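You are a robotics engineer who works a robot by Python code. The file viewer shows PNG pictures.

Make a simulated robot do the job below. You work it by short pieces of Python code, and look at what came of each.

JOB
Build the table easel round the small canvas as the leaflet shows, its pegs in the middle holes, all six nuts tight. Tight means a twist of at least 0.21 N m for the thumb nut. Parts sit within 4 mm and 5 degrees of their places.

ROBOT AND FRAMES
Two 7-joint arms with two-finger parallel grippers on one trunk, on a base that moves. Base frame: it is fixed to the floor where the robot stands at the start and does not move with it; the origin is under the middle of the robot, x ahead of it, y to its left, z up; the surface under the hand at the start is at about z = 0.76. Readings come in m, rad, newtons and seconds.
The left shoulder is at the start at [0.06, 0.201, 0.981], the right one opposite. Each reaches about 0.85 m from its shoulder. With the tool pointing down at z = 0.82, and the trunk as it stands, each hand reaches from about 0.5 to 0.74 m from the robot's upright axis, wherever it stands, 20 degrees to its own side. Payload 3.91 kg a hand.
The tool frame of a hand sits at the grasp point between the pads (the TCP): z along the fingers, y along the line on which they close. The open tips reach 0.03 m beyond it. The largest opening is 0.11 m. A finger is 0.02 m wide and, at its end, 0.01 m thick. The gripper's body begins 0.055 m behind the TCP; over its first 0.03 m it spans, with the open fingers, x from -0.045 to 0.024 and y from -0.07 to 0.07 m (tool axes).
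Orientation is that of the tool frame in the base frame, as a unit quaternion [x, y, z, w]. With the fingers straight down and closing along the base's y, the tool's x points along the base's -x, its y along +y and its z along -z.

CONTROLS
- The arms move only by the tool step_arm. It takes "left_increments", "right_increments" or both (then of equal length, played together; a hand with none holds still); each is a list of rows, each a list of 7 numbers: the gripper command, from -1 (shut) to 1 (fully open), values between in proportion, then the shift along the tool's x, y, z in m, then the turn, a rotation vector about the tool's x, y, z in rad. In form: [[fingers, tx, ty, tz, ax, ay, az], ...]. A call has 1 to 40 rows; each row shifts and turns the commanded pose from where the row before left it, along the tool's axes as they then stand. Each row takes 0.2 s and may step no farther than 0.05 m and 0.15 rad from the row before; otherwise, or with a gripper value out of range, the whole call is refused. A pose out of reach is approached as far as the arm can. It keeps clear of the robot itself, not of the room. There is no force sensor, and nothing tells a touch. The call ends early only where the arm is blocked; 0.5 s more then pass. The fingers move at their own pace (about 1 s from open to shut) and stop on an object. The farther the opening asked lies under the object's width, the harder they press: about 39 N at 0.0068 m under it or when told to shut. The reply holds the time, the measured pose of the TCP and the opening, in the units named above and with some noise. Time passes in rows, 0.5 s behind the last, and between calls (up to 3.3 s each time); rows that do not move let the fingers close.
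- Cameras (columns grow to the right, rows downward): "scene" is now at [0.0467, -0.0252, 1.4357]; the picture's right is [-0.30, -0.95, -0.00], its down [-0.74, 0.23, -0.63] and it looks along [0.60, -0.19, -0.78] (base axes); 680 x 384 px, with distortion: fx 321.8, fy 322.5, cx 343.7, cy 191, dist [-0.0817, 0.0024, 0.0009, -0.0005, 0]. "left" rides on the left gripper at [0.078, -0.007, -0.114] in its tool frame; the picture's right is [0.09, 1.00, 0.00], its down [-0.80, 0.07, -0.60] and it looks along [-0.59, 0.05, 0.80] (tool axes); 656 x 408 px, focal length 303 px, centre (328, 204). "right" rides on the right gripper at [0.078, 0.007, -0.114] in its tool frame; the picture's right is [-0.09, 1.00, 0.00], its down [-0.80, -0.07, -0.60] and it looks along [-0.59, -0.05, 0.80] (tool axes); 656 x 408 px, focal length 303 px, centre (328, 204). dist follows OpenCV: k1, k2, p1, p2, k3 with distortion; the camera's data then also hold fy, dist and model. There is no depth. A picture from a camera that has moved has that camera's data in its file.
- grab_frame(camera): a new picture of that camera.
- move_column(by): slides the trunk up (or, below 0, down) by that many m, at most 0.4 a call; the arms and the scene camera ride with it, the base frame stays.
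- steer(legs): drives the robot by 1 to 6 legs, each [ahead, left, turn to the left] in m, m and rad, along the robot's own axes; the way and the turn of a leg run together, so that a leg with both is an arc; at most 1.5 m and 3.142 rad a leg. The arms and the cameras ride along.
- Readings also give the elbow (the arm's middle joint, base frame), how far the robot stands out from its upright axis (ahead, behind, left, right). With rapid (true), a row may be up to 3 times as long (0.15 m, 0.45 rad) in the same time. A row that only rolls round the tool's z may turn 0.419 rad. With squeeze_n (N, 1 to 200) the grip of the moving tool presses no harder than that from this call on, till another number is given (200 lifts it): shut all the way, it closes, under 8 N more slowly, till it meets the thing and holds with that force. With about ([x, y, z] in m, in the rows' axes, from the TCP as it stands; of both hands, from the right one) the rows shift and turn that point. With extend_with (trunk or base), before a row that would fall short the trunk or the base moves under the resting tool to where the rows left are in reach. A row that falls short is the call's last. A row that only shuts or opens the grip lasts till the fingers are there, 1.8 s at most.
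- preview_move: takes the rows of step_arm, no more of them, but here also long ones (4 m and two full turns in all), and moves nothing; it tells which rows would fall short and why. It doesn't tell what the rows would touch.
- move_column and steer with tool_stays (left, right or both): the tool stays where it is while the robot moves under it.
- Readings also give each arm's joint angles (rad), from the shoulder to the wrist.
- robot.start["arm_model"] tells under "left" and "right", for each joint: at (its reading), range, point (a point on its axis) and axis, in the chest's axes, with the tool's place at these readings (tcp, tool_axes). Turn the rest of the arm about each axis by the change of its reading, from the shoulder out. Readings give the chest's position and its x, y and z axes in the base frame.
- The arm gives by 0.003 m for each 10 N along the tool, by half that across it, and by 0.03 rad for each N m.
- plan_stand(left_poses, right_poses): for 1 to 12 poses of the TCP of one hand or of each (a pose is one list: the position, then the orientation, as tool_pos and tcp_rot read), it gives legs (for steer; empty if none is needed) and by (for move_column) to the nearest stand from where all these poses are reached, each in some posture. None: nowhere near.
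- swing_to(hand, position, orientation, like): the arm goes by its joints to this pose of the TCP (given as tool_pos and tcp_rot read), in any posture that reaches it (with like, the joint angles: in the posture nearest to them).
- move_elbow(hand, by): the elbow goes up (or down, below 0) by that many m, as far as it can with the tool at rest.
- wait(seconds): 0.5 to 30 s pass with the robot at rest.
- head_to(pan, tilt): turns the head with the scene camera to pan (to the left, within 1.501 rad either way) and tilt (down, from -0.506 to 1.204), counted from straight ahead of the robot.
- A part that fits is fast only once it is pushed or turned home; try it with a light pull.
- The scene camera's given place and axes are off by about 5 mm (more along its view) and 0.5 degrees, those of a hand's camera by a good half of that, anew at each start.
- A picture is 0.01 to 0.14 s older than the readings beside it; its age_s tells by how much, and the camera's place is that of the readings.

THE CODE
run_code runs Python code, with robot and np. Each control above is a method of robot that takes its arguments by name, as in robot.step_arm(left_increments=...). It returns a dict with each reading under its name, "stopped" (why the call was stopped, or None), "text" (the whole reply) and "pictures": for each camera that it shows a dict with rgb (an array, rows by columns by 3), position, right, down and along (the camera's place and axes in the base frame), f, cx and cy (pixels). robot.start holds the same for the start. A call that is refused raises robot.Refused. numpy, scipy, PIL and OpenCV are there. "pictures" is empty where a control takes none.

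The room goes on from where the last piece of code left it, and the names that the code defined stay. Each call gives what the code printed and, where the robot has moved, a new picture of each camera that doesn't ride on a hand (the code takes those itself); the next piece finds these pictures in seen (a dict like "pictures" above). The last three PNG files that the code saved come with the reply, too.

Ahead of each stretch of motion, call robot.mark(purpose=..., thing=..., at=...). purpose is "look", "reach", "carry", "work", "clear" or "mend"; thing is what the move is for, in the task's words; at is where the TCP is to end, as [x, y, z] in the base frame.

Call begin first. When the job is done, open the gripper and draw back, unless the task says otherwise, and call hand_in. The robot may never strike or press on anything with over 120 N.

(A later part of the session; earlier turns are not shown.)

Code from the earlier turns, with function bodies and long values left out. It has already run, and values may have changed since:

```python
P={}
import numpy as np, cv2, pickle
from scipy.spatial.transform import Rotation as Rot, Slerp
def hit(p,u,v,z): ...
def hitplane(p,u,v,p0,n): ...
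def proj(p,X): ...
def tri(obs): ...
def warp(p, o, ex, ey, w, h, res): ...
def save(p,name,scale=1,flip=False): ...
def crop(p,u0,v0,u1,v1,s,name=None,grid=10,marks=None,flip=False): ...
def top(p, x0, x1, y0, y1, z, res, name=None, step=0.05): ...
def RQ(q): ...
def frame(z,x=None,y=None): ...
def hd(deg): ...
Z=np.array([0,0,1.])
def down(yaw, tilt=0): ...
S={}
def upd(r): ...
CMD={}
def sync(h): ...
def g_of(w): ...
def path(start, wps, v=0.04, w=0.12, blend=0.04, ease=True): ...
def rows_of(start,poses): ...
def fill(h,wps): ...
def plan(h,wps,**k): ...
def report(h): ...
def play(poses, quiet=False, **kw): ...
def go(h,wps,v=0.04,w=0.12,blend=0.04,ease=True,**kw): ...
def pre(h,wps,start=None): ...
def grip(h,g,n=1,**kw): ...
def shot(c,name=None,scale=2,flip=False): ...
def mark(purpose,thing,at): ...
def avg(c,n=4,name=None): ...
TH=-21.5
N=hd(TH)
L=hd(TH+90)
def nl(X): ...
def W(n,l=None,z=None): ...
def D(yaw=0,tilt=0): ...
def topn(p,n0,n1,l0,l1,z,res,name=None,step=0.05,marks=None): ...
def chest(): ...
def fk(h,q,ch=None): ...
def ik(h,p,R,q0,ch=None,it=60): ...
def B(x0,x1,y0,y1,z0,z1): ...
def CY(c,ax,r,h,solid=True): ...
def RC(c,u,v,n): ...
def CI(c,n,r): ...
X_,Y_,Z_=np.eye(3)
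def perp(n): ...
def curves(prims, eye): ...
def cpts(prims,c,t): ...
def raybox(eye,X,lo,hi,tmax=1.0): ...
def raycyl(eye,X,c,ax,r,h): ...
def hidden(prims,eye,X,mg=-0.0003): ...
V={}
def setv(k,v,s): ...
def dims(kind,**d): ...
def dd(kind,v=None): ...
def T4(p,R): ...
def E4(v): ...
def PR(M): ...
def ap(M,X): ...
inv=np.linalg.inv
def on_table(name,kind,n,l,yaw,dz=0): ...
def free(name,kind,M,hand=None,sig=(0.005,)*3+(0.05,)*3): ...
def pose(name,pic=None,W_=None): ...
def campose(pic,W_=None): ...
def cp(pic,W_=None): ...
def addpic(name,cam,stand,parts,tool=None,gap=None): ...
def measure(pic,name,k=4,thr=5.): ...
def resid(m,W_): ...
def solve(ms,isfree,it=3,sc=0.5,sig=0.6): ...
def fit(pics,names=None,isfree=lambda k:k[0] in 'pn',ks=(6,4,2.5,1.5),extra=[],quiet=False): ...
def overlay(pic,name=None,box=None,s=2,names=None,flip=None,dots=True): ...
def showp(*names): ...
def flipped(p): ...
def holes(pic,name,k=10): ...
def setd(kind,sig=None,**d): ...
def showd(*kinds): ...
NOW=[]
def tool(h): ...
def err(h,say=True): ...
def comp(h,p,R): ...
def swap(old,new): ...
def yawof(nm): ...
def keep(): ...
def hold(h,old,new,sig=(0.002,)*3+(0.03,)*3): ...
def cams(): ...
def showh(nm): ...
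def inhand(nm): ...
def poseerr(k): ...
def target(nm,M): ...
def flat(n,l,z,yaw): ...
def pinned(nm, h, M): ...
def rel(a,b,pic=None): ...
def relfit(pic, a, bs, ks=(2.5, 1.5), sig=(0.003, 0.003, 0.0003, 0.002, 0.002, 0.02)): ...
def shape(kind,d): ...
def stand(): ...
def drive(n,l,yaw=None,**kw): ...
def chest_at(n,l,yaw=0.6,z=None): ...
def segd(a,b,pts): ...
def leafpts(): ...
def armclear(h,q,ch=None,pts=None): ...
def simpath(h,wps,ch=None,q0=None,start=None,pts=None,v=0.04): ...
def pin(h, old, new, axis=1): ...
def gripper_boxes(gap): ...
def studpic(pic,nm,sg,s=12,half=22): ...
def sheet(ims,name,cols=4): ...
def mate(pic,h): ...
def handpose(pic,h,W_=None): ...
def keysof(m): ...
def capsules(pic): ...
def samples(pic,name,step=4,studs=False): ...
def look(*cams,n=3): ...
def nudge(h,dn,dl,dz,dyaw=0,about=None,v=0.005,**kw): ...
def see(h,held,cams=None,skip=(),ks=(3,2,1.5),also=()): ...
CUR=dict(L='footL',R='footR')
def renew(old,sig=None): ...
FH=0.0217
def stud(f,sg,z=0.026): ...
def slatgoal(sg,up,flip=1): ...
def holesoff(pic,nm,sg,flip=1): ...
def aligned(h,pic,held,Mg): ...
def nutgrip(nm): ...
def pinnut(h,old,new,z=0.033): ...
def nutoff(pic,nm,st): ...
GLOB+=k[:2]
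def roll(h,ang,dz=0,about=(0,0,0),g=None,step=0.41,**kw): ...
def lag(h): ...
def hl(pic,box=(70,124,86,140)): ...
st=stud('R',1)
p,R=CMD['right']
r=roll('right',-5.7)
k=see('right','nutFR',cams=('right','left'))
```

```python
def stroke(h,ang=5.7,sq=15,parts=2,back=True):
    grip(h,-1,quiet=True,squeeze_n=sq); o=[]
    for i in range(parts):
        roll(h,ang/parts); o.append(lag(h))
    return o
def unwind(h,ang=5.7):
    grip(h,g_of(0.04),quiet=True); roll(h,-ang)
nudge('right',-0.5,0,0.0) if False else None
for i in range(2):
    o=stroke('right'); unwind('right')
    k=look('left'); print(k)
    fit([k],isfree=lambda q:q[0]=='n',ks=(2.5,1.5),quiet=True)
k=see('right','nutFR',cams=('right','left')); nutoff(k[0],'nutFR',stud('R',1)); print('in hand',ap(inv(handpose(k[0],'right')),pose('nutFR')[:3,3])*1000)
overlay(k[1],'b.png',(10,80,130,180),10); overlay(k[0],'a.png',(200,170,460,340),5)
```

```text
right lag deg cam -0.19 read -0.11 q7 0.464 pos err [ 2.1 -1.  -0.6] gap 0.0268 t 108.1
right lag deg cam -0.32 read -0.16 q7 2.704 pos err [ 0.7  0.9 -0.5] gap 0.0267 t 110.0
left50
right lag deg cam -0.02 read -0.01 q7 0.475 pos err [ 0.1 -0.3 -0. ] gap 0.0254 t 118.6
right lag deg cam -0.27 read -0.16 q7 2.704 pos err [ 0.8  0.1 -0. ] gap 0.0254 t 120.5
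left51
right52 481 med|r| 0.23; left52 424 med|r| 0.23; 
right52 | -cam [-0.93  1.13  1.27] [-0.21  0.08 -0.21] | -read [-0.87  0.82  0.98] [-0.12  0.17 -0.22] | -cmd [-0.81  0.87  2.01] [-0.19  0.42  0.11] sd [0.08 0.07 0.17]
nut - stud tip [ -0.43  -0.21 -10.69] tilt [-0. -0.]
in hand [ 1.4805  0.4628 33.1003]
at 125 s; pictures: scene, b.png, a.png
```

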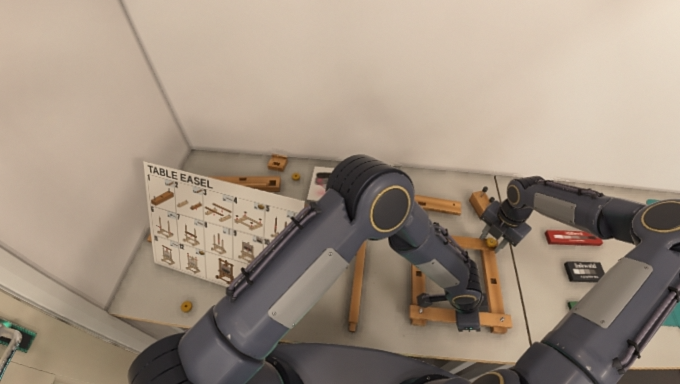

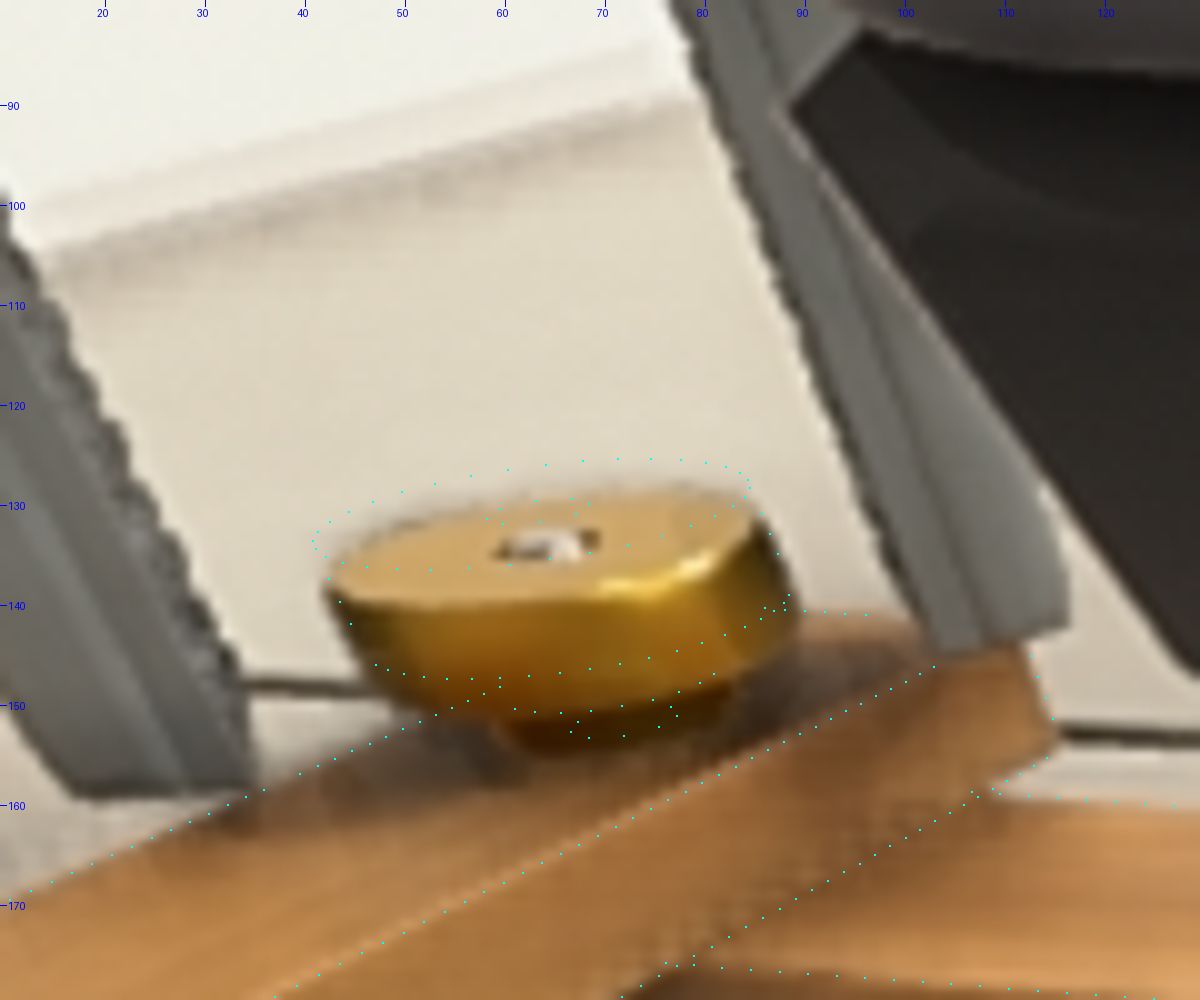

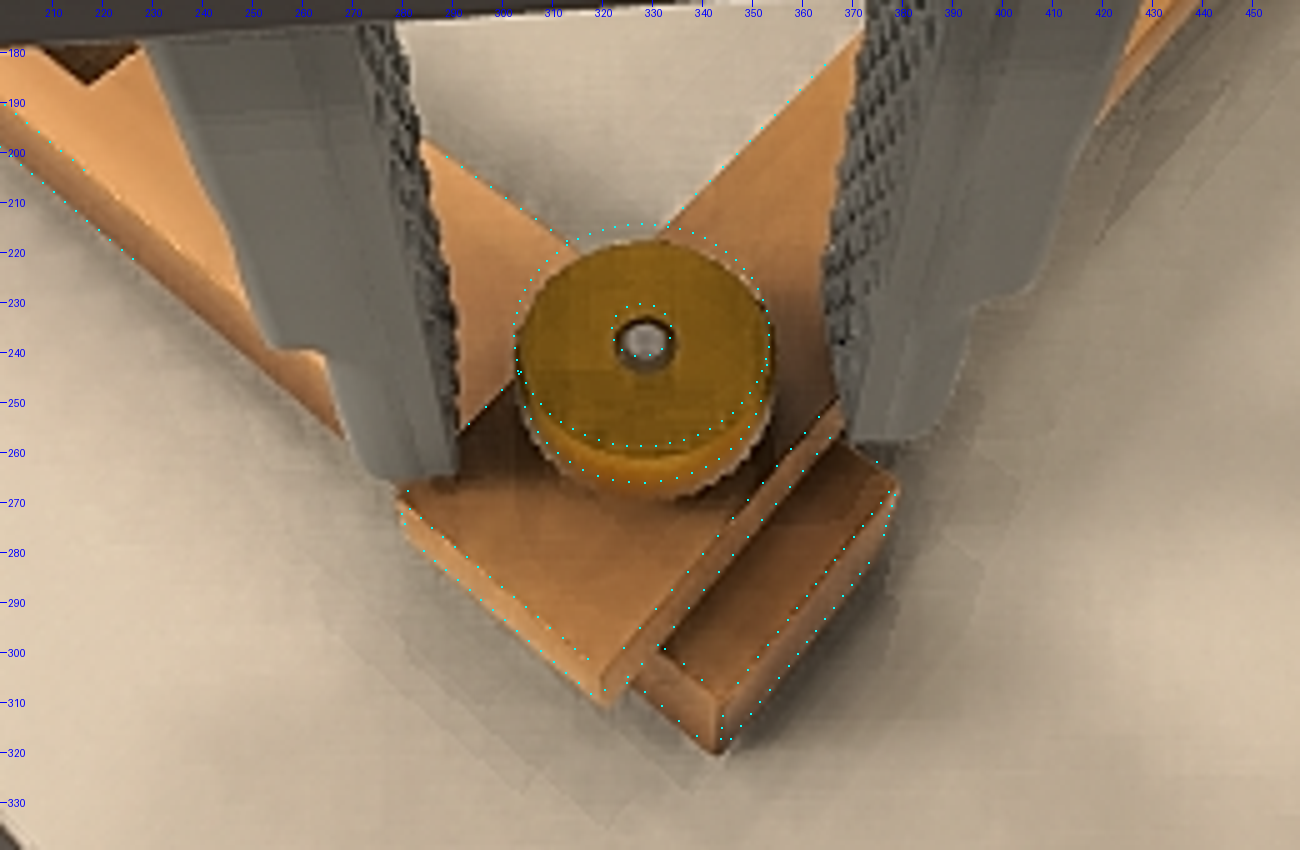

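```python
V['p:nutFR'][2]=-0.0035
fit(k,isfree=lambda q:q[0]=='n' or q=='p:nutFR',ks=(2,1.5)); nutoff(k[0],'nutFR',stud('R',1))
o=stroke('right',parts=3)
k=look('left','right')
fit(k,isfree=lambda q:q[0]=='n',ks=(2.5,1.5)); poseerr(k[1])
overlay(k[0],'b.png',(10,80,130,180),10); overlay(k[1],'a.png')
```

```text
right52 506 med|r| 0.24; left52 456 med|r| 0.24; 
nut - stud tip [ -0.26  -0.14 -13.65] tilt [-0.01  0.01]
right lag deg cam -0.20 read -0.17 q7 -0.325 pos err [ 0.5  0.7 -1.6] gap 0.0266 t 128.1
right lag deg cam 0.41 read 0.42 q7 1.23 pos err [ 1.  -0.6 -0.4] gap 0.0256 t 130.1
right lag deg cam 0.06 read 0.09 q7 2.719 pos err [ 0.3 -0.8  2.1] gap 0.0258 t 131.8
left53 418 med|r| 0.24; right53 479 med|r| 0.54; 
right53 | -cam [-0.59  0.43 -1.5 ] [0.07 0.05 0.22] | -read [-1.61 -0.25 -1.77] [0.16 0.07 0.19] | -cmd [-0.31 -0.35  0.56] [0.28 0.08 0.28] sd [0.15 0.09 0.27]
at 132 s; pictures: scene, b.png, a.png
```

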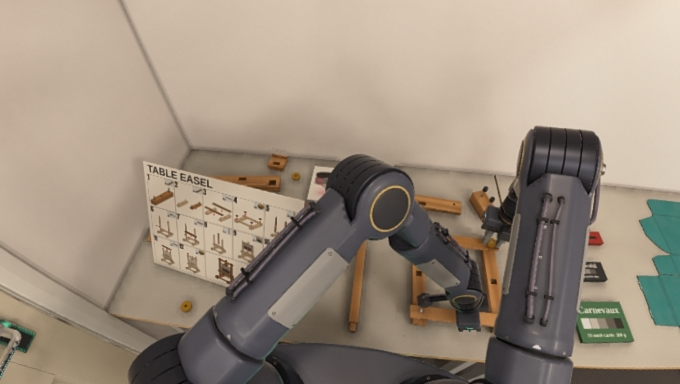

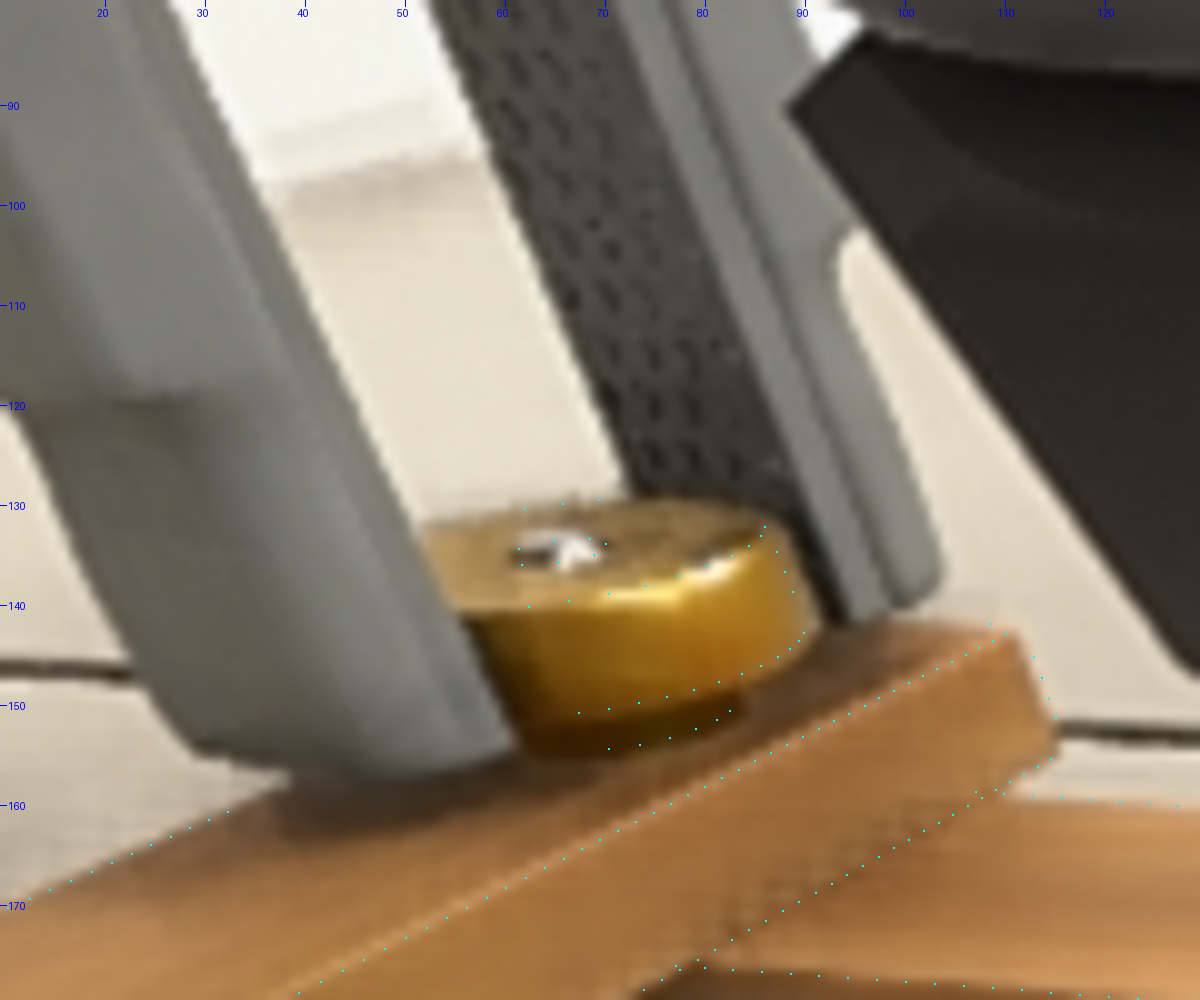

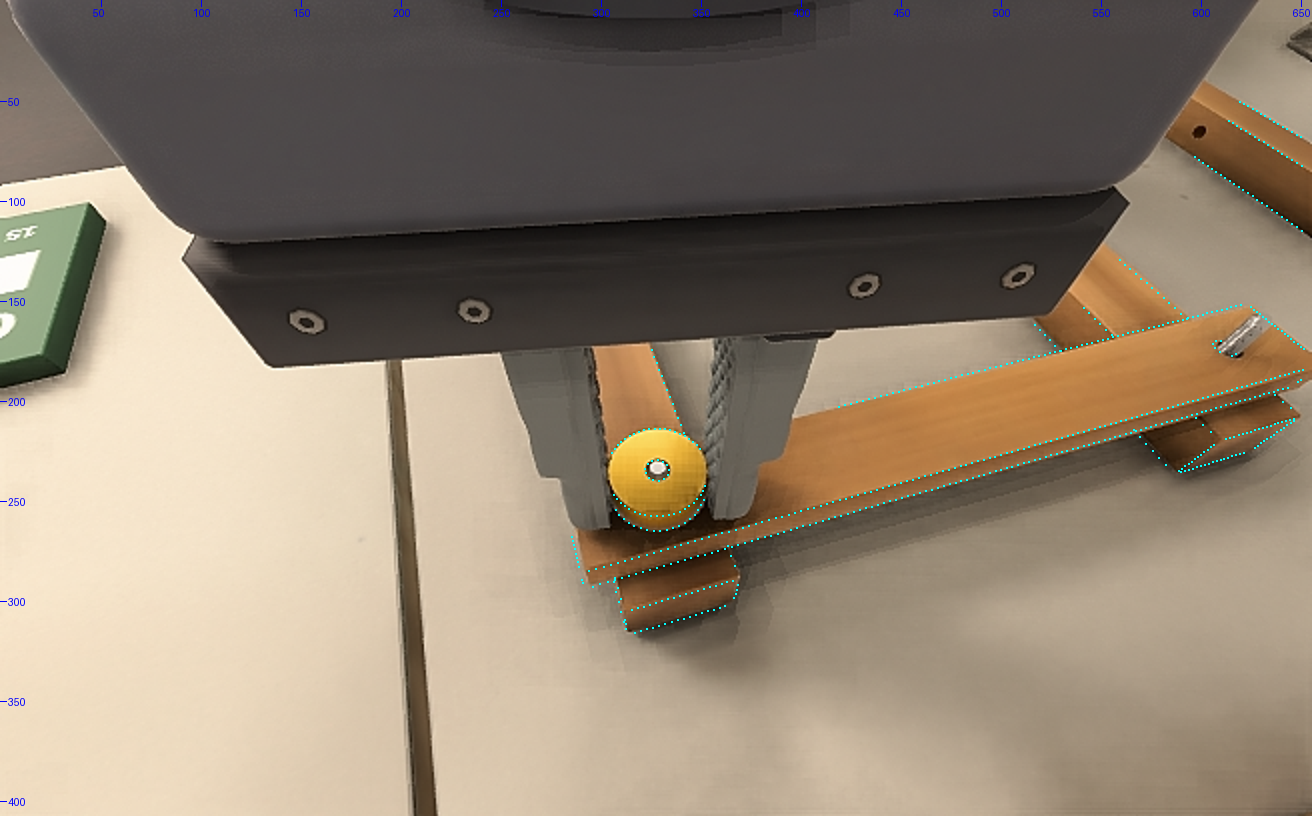

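```python
unwind('right',1.64)
grip('right',-1,quiet=True,squeeze_n=30); lag('right')
for i in range(4):
    roll('right',0.2); lag('right')
k=look('left'); fit([k],isfree=lambda q:q[0]=='n',ks=(2.5,1.5)); overlay(k,'b.png',(10,80,130,180),10)
```

```text
right lag deg cam -0.02 read -0.05 q7 1.452 pos err [0.7 1.2 0.1] gap 0.0251 t 136.1
right lag deg cam 0.70 read 0.89 q7 1.593 pos err [ 0.2 -1.1 -1.4] gap 0.0251 t 136.7
right lag deg cam 0.66 read 0.58 q7 1.749 pos err [ 1.9  0.4 -0.5] gap 0.0253 t 137.4
right lag deg cam 0.94 read 0.93 q7 1.897 pos err [0.8 0.1 1.6] gap 0.0253 t 137.9
right lag deg cam 0.93 read 0.83 q7 2.049 pos err [1.  0.2 1.1] gap 0.0254 t 138.4
left54 394 med|r| 0.20;
at 138 s; pictures: scene, b.png
```

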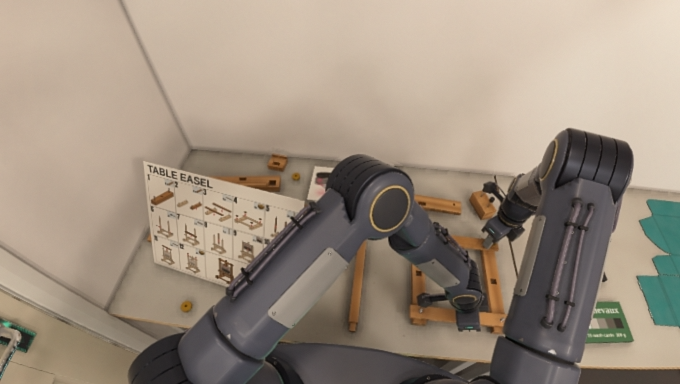

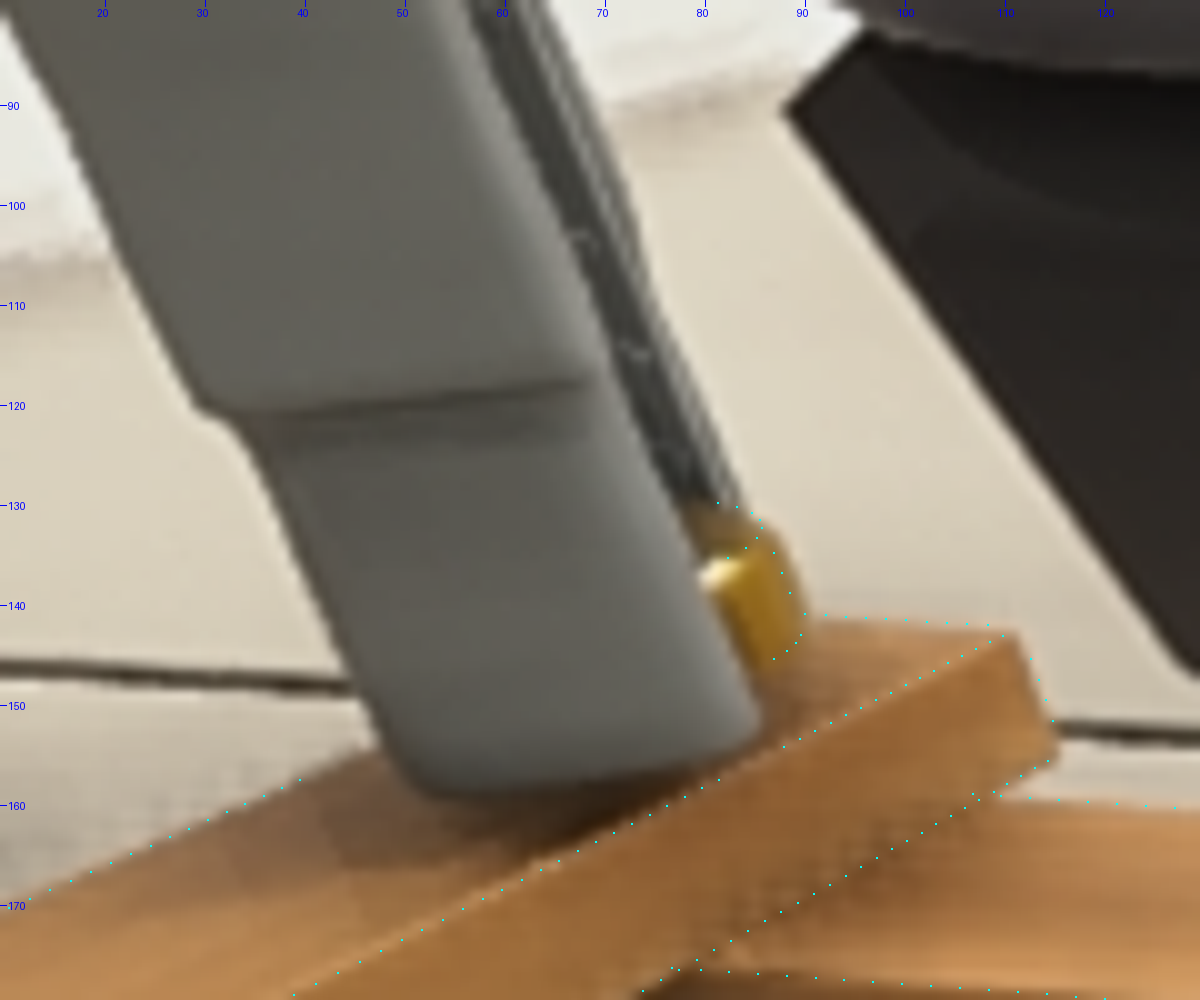

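```python
def cyaw(h):
    b=-CMD[h][1].apply(X_); return (np.degrees(np.arctan2(b[1],b[0]))-TH+180)%360-180
mark('clear','nut',CMD['right'][0]+Z*0.05)
M=pose('slatBh','left54'); c=nl(M[:3,3])
play({'right':[(CMD['right'][0],CMD['right'][1],g_of(0.05))],'left':[(CMD['left'][0],CMD['left'][1],g_of(0.046))]},quiet=True,squeeze_n=200); lag('right')
on_table('slatN','slat',c[0],c[1],90.3,dz=FH); swap('slatBh','slatN'); CUR['N']='slatN'
V['p:nutFR'][2]=-0.0044
y0=cyaw('right'); print(y0)
ph=pose(CUR['R'])[:3,3]+Z*0.036
wR=[(CMD['right'][0]+Z*0.045,),(ph+Z*0.06+N*0.05,D(y0/2),g_of(0.056)),(ph+Z*0.05,D(0.2)),(ph+Z*0.04,)]
pn=nutgrip('nut1')+Z*0.0005
wL=[(CMD['left'][0]+Z*0.06,),(W(0.58,-0.27,0.92),D(-10,8)),(pn+Z*0.09+W(-0.02,-0.04,0),D(75)),(pn+Z*0.05,D(110)),(pn,)]
simpath('left',wL); simpath('right',wR); pre('left',wL); pre('right',wR)
```

```text
right lag deg cam 0.06 read 0.13 q7 2.059 pos err [1.6 1.5 0.4] gap 0.0501 t 139.4
-143.45748843358007
left err 0.0002 q [-0.46  1.44 -0.56  1.11  0.34  0.77  1.99] elbow [ 0.531 -0.099  1.222] {'up': 0.157, 'fore': 0.041, 'wrist': 0.101, 'cam': 0.121, 'body': 0.083}
right err 0.0002 q [ 0.47  0.78 -0.02  1.83 -0.71  0.46  0.15] elbow [ 0.447 -0.562  1.319] {'up': 0.413, 'fore': 0.414, 'wrist': 0.44, 'cam': 0.385, 'body': 0.429}
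every row is in reach
every row is in reach
at 139 s; pictures: scene
```

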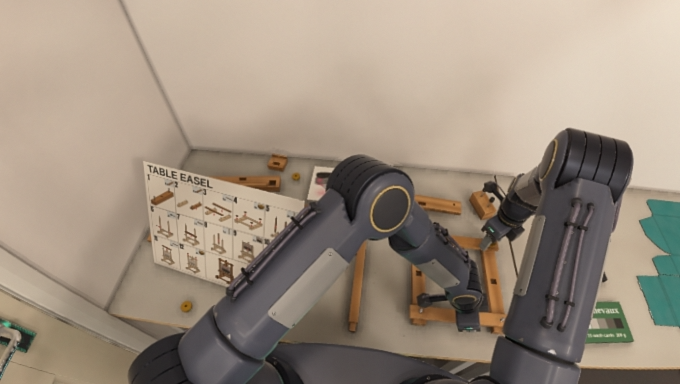

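```python
mark('reach','second nut',pn)
pl=plan('left',wL[:-1],v=0.035,w=0.145); pr_=plan('right',wR,v=0.02,w=0.13); print(len(pl),len(pr_))
r=play({'left':pl,'right':pr_}); print(nl(r['left_elbow'])); simpath('left',[(pn,)])
for a in 'LRF': renew(CUR[a])
k=look('left','right','scene')
FR=lambda: ['p:'+CUR[a] for a in 'LRFN']
fit(k,isfree=lambda q:q[0]=='n' or q in FR()+['p:nutFR'],ks=(3,2,1.5)); poseerr(k[0]); poseerr(k[1]); showp(*[CUR[a] for a in 'LRFN']); rel(CUR['L'],CUR['R']); nutoff(k[1],'nutFR',stud('R',1))
overlay(k[0],'a.png'); overlay(k[1],'b.png')
```

```text
28 25
left pos [ 0.6526 -0.3795  0.8419] err mm [-0.8 -0.5 -0.1] rot err deg [-0.24  0.08  0.04] gap 0.0462 q [-0.5   1.33 -0.57  1.18  0.31  0.82  2.  ] t 145.5
right pos [ 0.3451 -0.7189  0.8361] err mm [ 0.6 -1.5  1.9] rot err deg [ 0.09 -0.13  0.21] gap 0.0556 q [ 0.46  0.78 -0.03  1.83 -0.69  0.46  0.13] t 145.5
[ 0.5147 -0.0922  1.2613]
left err 0.0002 q [-0.45  1.44 -0.55  1.11  0.32  0.77  2.  ] elbow [ 0.531 -0.097  1.222] {'up': 0.157, 'fore': 0.041, 'wrist': 0.101, 'cam': 0.126, 'body': 0.099}
left55 493 med|r| 0.23; right55 418 med|r| 0.15; scene55 288 med|r| 0.11; 
left55 | -cam [ 0.28 -0.1  -0.24] [-0.06 -0.01  0.01] | -read [-0.65  0.82 -0.38] [0.18 0.   0.14] | -cmd [-1.21  0.02 -0.51] [-0.08 -0.01  0.18] sd [0.08 0.11 0.18]
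right55 | -cam [-0.16  0.16 -0.27] [-0.01 -0.03  0.01] | -read [ 0.71  0.11 -1.18] [-0.14  0.07 -0.03] | -cmd [ 1.8  -1.09  0.75] [-0.   -0.02  0.18] sd [0.44 0.33 0.35]
footL_7 [ 0.5847 -0.3409  0.7581] ypr [0.36 0.   0.  ] sd [0.4 0.4 2.5]
footR_8 [ 0.5833 -0.5407  0.7582] ypr [0.06 0.   0.  ] sd [0.4 0.3 2.3]
slatF_9 [ 0.6903 -0.44    0.7798] ypr [89.57  0.    0.  ] sd [0.5 0.3 4.7]
slatN [ 0.4783 -0.4419  0.7799] ypr [89.96  0.    0.  ] sd [0.6 0.8 7.1]
footR_8 in footL_7 [  -2.69 -199.83    0.05] ypr [-0.29  0.    0.  ]
nut - stud tip [ -0.04  -0.6  -14.3 ] tilt [-0.01  0.01]
at 145 s; pictures: scene, a.png, b.png
```

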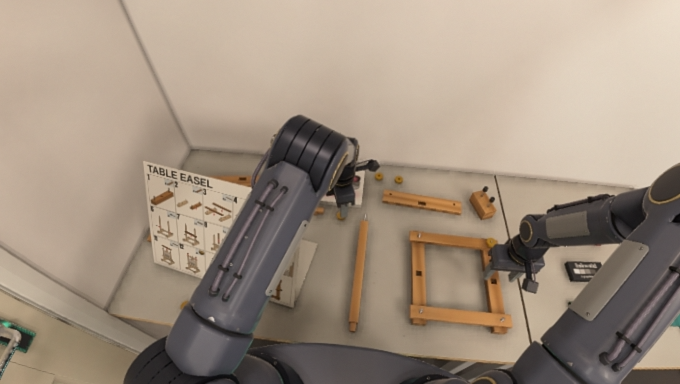

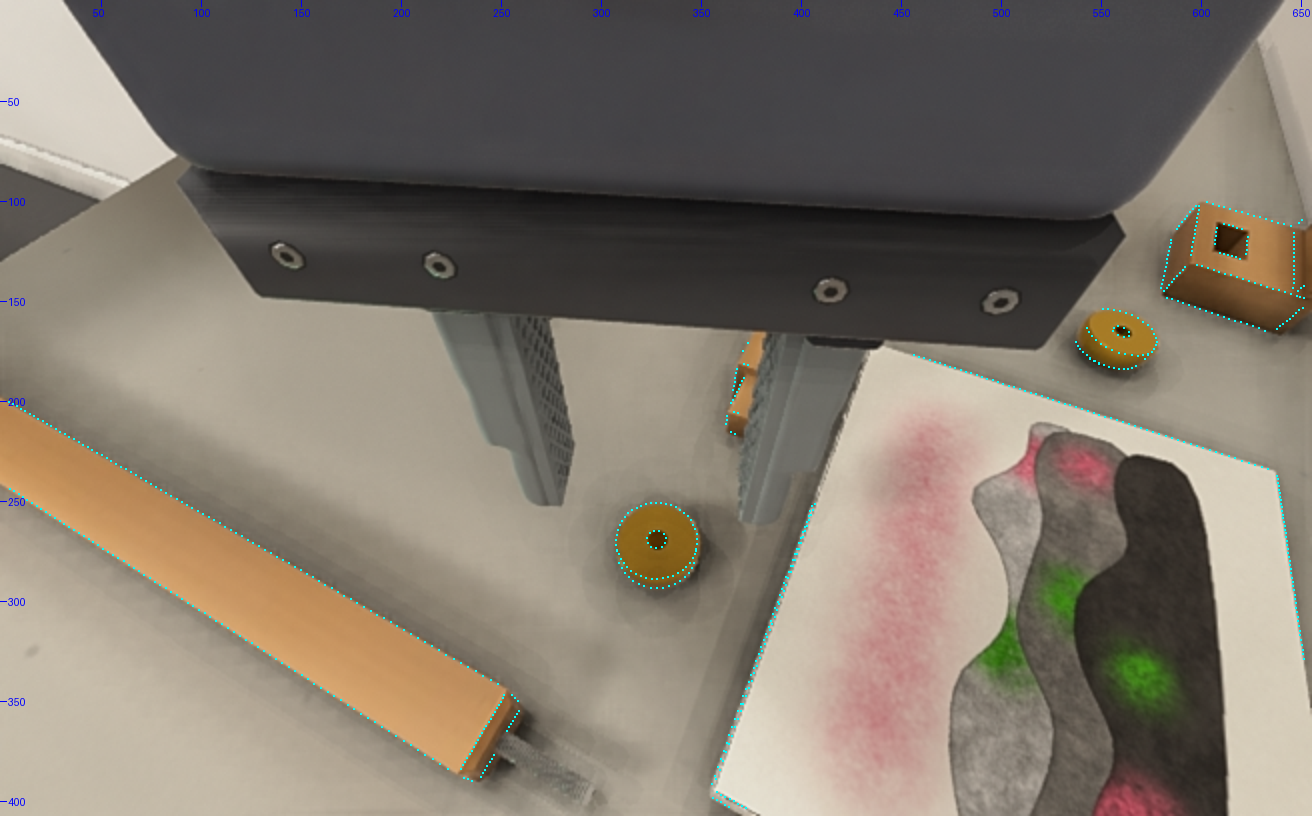

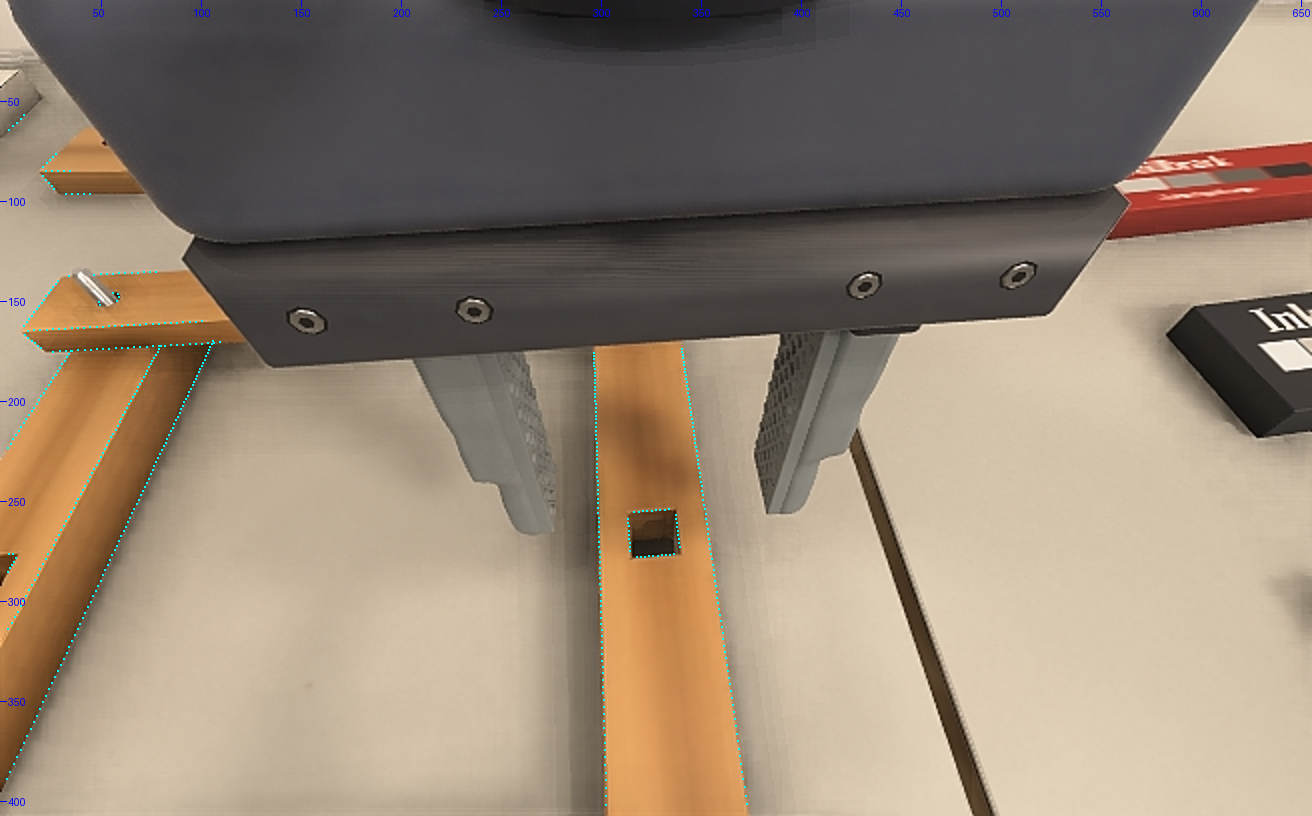

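```python
GLOB+=k
ph=pose(CUR['R'])[:3,3]+Z*0.0355
pl=plan('left',[(pn+W(0.0006,0,0.0003),)],v=0.02,blend=0.02); pr_=plan('right',[(ph+W(-0.001,0.0007,0),D(yawof(CUR['R'])-0.15))],v=0.02,blend=0.02)
play({'left':pl,'right':pr_},quiet=True)
play({'left':[(CMD['left'][0],CMD['left'][1],g_of(0.015))],'right':[(CMD['right'][0],CMD['right'][1],g_of(0.02))]})
def takenut(h,old):
    # the nut still stands on the table: fit its place, then tie it to the hand
    new=renew(old); k=look(h); fit([k],isfree=lambda q:q[0]=='n' or q=='p:'+new,ks=(4,2.5,1.5)); poseerr(k)
    x=ap(inv(handpose(k,h)),pose(new)[:3,3]); print('nut in hand',x*1000); nm=old+'h'
    free(nm,'nut',T4([x[0],0,x[2]],Rot.from_euler('y',180,degrees=True)),hand=h,sig=[0.0005,0.0001,0.0004,0.003,0.01,1e-5]); swap(new,nm); GLOB.append(k); return nm
nh=takenut('left','nut1')
st=stud('L',1); Rn=D(105); pg=st+Z*0.007-Rn.apply(inhand(nh)[:3,3])
wL=[(CMD['left'][0]+Z*0.07,),(pg+Z*0.02+L*0.02,Rn),(pg,)]
simpath('left',wL)
mark('carry','second nut',pg)
r=go('left',wL,v=0.035,blend=0.03); print([x for x in r['text'].split('\n') if 'allow' in x])
for a in 'LRFN': renew(CUR[a])
k=see('left',nh,cams=('left','right'),also=[CUR[a] for a in 'LRF']); showh(nh); o=nutoff(k[0],nh,stud('L',1))
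overlay(k[0],'a.png')
```

```text
left pos [ 0.6528 -0.3787  0.7913] err mm [-1.2  0.5 -1. ] rot err deg [0.   0.16 0.04] gap 0.0266 q [-0.45  1.44 -0.55  1.12  0.32  0.76  1.99] t 147.4
right pos [ 0.3459 -0.7172  0.7948] err mm [ 2.1 -1.4  1.1] rot err deg [ 0.25  0.07 -0.09] gap 0.0332 q [ 0.46  0.89 -0.08  1.79 -0.71  0.38  0.16] t 147.4
left56 358 med|r| 0.26; 
left56 | -cam [ 0.19 -0.12 -1.85] [0.04 0.   0.1 ] | -read [-0.42  1.3  -0.94] [0.03 0.01 0.07] | -cmd [-1.68  1.32 -1.98] [-0.03  0.16  0.11] sd [0.05 0.08 0.16]
nut in hand [ 1.6706 -0.3251 32.3191]
left err 0.0000 q [-0.82  1.56 -0.54  0.86  0.34  1.01  2.35] elbow [ 0.46  -0.208  1.217] {'up': 0.172, 'fore': 0.051, 'wrist': 0.101, 'cam': 0.123, 'body': 0.091}
left pos [ 0.516  -0.5676  0.845 ] err mm [-1.2  0.1 -0.1] rot err deg [-0.08  0.09 -0.15] gap 0.0266 q [-0.83  1.56 -0.53  0.88  0.34  1.    2.35] t 150.0
["left joints allow a turn about the tool's z of: [5.934, -0.698]"]
left57 830 med|r| 0.12; right57 259 med|r| 0.36; 
left57 | -cam [-0.85 -0.74 -1.03] [-0.03  0.05 -0.08] | -read [-0.92  0.38 -0.89] [ 0.28  0.14 -0.  ] | -cmd [-2.07  0.   -1.03] [ 0.18  0.19 -0.15] sd [0.1  0.14 0.08]
nut1h in hand [ 1.74 -0.04 32.37] axes [[-1.0, 0.0, 0.0037], [-0.0, 1.0, -0.0004], [-0.0037, -0.0004, -1.0]] moved [-0.07 -0.04 -0.05  0.42  3.73 -0.  ] sd [0.24 0.08 0.35 2.92 9.22 0.01]
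nut - stud tip [-1.93  0.1   5.91] tilt [0.16 0.03]
at 150 s; pictures: scene, a.png
```

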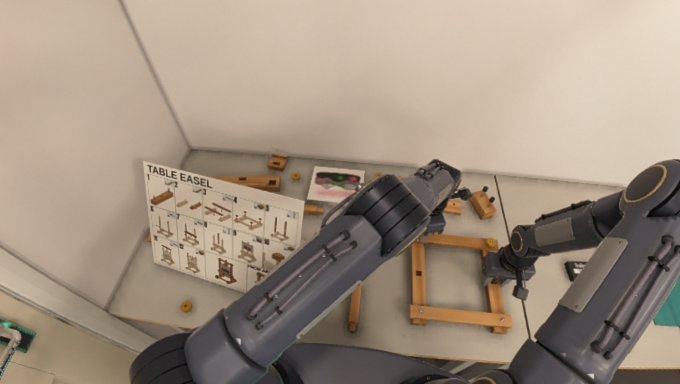

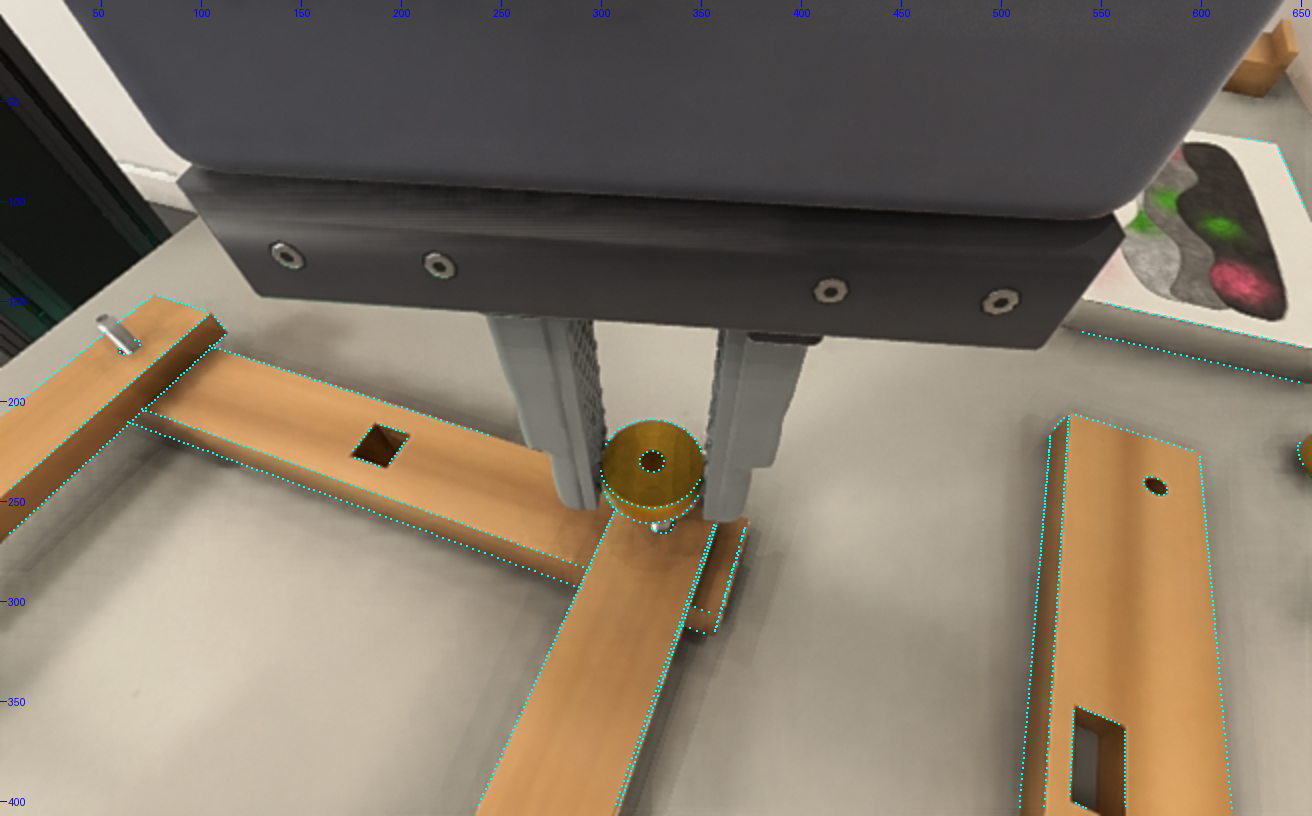

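```python
def seatnut(h,nh,stf,o,cams=None,first=3.0):
    p,R=CMD[h]
    go(h,[(p+W(-0.9*o[0],-0.9*o[1],-(o[2]-1.5))/1000,),(p+W(-0.9*o[0],-0.9*o[1],-(o[2]+first))/1000,)],v=0.0025,ease=False,quiet=True)
    k=see(h,None,cams=cams or (h,)); o2=nutoff(k[0],nh,stf()); return k,o2
k,o=seatnut('left',nh,lambda:stud('L',1),o)
if o[2]<-1.5:
    mark('work','second nut',CMD['left'][0]-Z*0.011)
    nudge('left',-0.5*o[0],-0.5*o[1],-(9.85+o[2])-1.6,v=0.003)
    k=see('left',None,cams=('left',)); o=nutoff(k[0],nh,stud('L',1))
overlay(k[0],'a.png',(200,170,460,340),5)
```

```text
left58 806 med|r| 0.13; 
left58 | -cam [-0.08 -0.54 -0.26] [ 0.02  0.04 -0.07] | -read [-0.55  0.19  0.1 ] [ 0.28  0.12 -0.01] | -cmd [-1.11 -0.26 -0.93] [ 0.17  0.18 -0.15] sd [0.07 0.08 0.06]
nut - stud tip [ 0.77 -0.25 -2.9 ] tilt [0.14 0.04]
left59 793 med|r| 0.14; 
left59 | -cam [-1.11 -0.85 -0.73] [ 0.    0.03 -0.07] | -read [-1.11  0.42  0.06] [ 0.2   0.1  -0.01] | -cmd [-1.25 -0.24  0.47] [ 0.2   0.1  -0.15] sd [0.06 0.07 0.05]
nut - stud tip [  0.28  -0.1  -10.05] tilt [0.07 0.02]
at 152 s; pictures: scene, a.png
```

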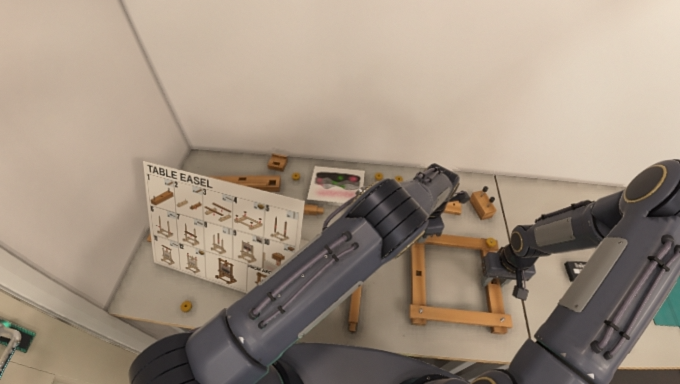

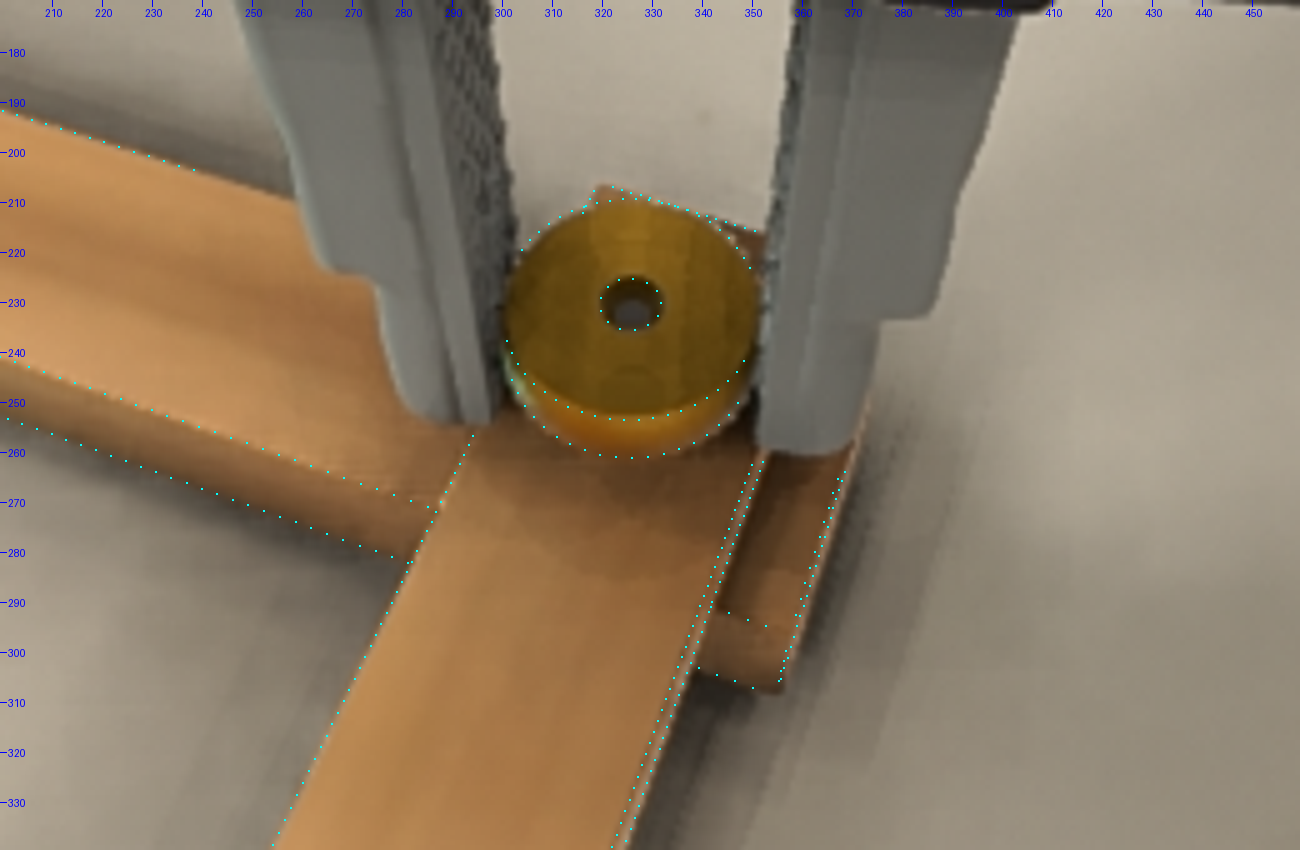

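```python
ab=(float(inhand(nh)[0,3]),0,0)
for i in range(2):
    roll('left',2.8,about=ab,squeeze_n=30); lag('left'); print(armclear('left',S['left_q']),nl(S['r']['left_elbow']))
def recentre(h,ab):
    p,R=CMD[h]; play({h:[(p,R,g_of(0.04))]},quiet=True); play({h:[(p+R.apply(ab),R,g_of(0.04))]},quiet=True)
def screw(h,ang=5.6,full=3,sq=30):
    # from the end of the first stroke, fingers open: full strokes, then short turns till the wrist winds up
    for i in range(full+3):
        roll(h,-ang); grip(h,-1,quiet=True,squeeze_n=sq); base=lag(h) if i>=full else 0
        parts=[ang] if i<full else [1.23]*4
        for a in parts:
            r=roll(h,a); x=lag(h)
            if r['stopped']: return False
            if x>0.55: return True
        grip(h,g_of(0.04),quiet=True)
        if i>=full: return False
recentre('left',ab)
ok=screw('left'); print(ok)
k=look('left'); fit([k],names=[x for x in NOW if x!=nh],isfree=lambda q:q[0]=='n',ks=(3,2,1.5)); overlay(k,'a.png',(200,170,460,340),5)
```

```text
left lag deg cam -0.22 read -0.32 q7 -0.187 pos err [ 0.1 -0.1  1.2] gap 0.0262 t 154.1
{'up': 0.172, 'fore': 0.155, 'wrist': 0.252, 'cam': 0.213, 'body': 0.272} [ 0.5042 -0.1544  1.2049]
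left lag deg cam -0.22 read -0.29 q7 -2.787 pos err [-1.5 -0.5  1.3] gap 0.0262 t 156.0
{'up': 0.123, 'fore': 0.115, 'wrist': 0.249, 'cam': 0.272, 'body': 0.238} [ 0.5351 -0.1126  1.1816]
left lag deg cam 0.04 read -0.03 q7 -2.787 pos err [-1.8  1.  -0. ] gap 0.0267 t 165.6
left lag deg cam 0.17 read -0.03 q7 -2.782 pos err [-1.  -0.8  1.3] gap 0.027 t 175.1
left lag deg cam 0.03 read 0.13 q7 -2.786 pos err [-1.   0.4  0.5] gap 0.0267 t 184.4
left lag deg cam 0.07 read 0.18 q7 2.356 pos err [-1.6  0.8  1.6] gap 0.0265 t 190.1
left lag deg cam 0.12 read 0.19 q7 1.246 pos err [-1.3  0.3  0.3] gap 0.0265 t 191.3
left lag deg cam 0.04 read -0.09 q7 0.131 pos err [-1.2  0.9  0.3] gap 0.0265 t 192.4
left lag deg cam 0.33 read 0.28 q7 -0.99 pos err [-2.4  0.8  0.5] gap 0.0265 t 193.4
left lag deg cam 0.38 read 0.21 q7 -2.138 pos err [-0.6  1.6  0.2] gap 0.0266 t 194.4
False
left60 554 med|r| 0.22;
at 195 s; pictures: scene, a.png
```

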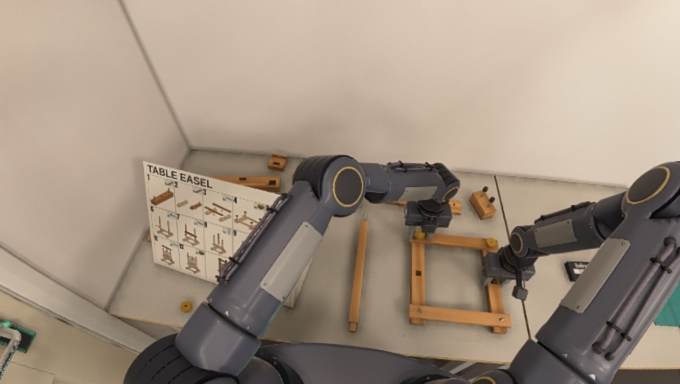

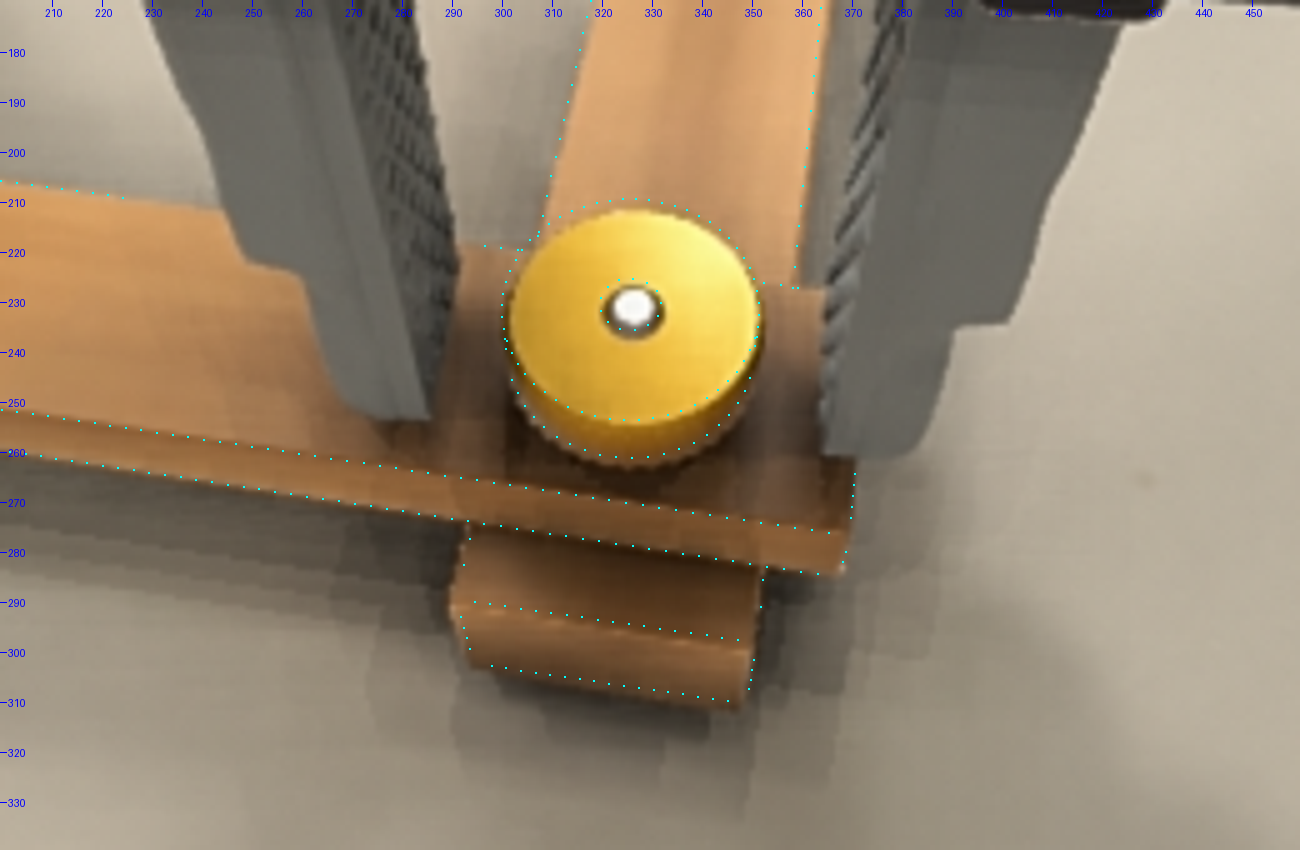

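```python
free('nutFL','nut',T4(stud('L',1)-Z*0.0142,np.eye(3)),sig=[0.001,0.001,0.002,0.002,0.002,1e-5]); swap(nh,'nutFL')
roll('left',-1.23); grip('left',-1,quiet=True,squeeze_n=30); lag('left')
for i in range(4):
    roll('left',0.3); x=lag('left')
    if x>0.75: break
for a in 'LRFN': renew(CUR[a])
k=see('left','nutFL',cams=('left','right'),also=[CUR[a] for a in 'LRF']); nutoff(k[0],'nutFL',stud('L',1)); showp(*[CUR[a] for a in 'LRFN'])
```

```text
left lag deg cam -0.20 read -0.23 q7 -0.998 pos err [-0.2  0.3 -0.6] gap 0.0269 t 197.6
left lag deg cam 0.46 read 0.39 q7 -1.269 pos err [-0.3  1.3  0.4] gap 0.0255 t 198.5
left lag deg cam 0.79 read 0.71 q7 -1.543 pos err [-0.4 -0.2 -0.6] gap 0.0254 t 199.2
left61 479 med|r| 0.18; right61 260 med|r| 0.29; 
left61 | -cam [-0.46 -0.8  -0.18] [-0.01 -0.01 -0.04] | -read [-0.28  0.27 -0.66] [0.06 0.1  0.04] | -cmd [-0.85 -0.96 -0.74] [-0.09  0.14  0.76] sd [0.14 0.14 0.22]
nut - stud tip [  0.08  -0.13 -14.25] tilt [-0.    0.01]
footL_15 [ 0.5857 -0.3389  0.7581] ypr [-0.74  0.    0.  ] sd [0.2 0.2 2.6]
footR_16 [ 0.5828 -0.5401  0.7582] ypr [-0.22  0.    0.  ] sd [0.4 0.4 2.3]
slatF_17 [ 0.6899 -0.4401  0.7798] ypr [89.43  0.    0.  ] sd [0.2 0.2 2.1]
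slatN_18 [ 0.4783 -0.4419  0.7799] ypr [89.96  0.    0.  ] sd [0.]
at 199 s; pictures: scene
```

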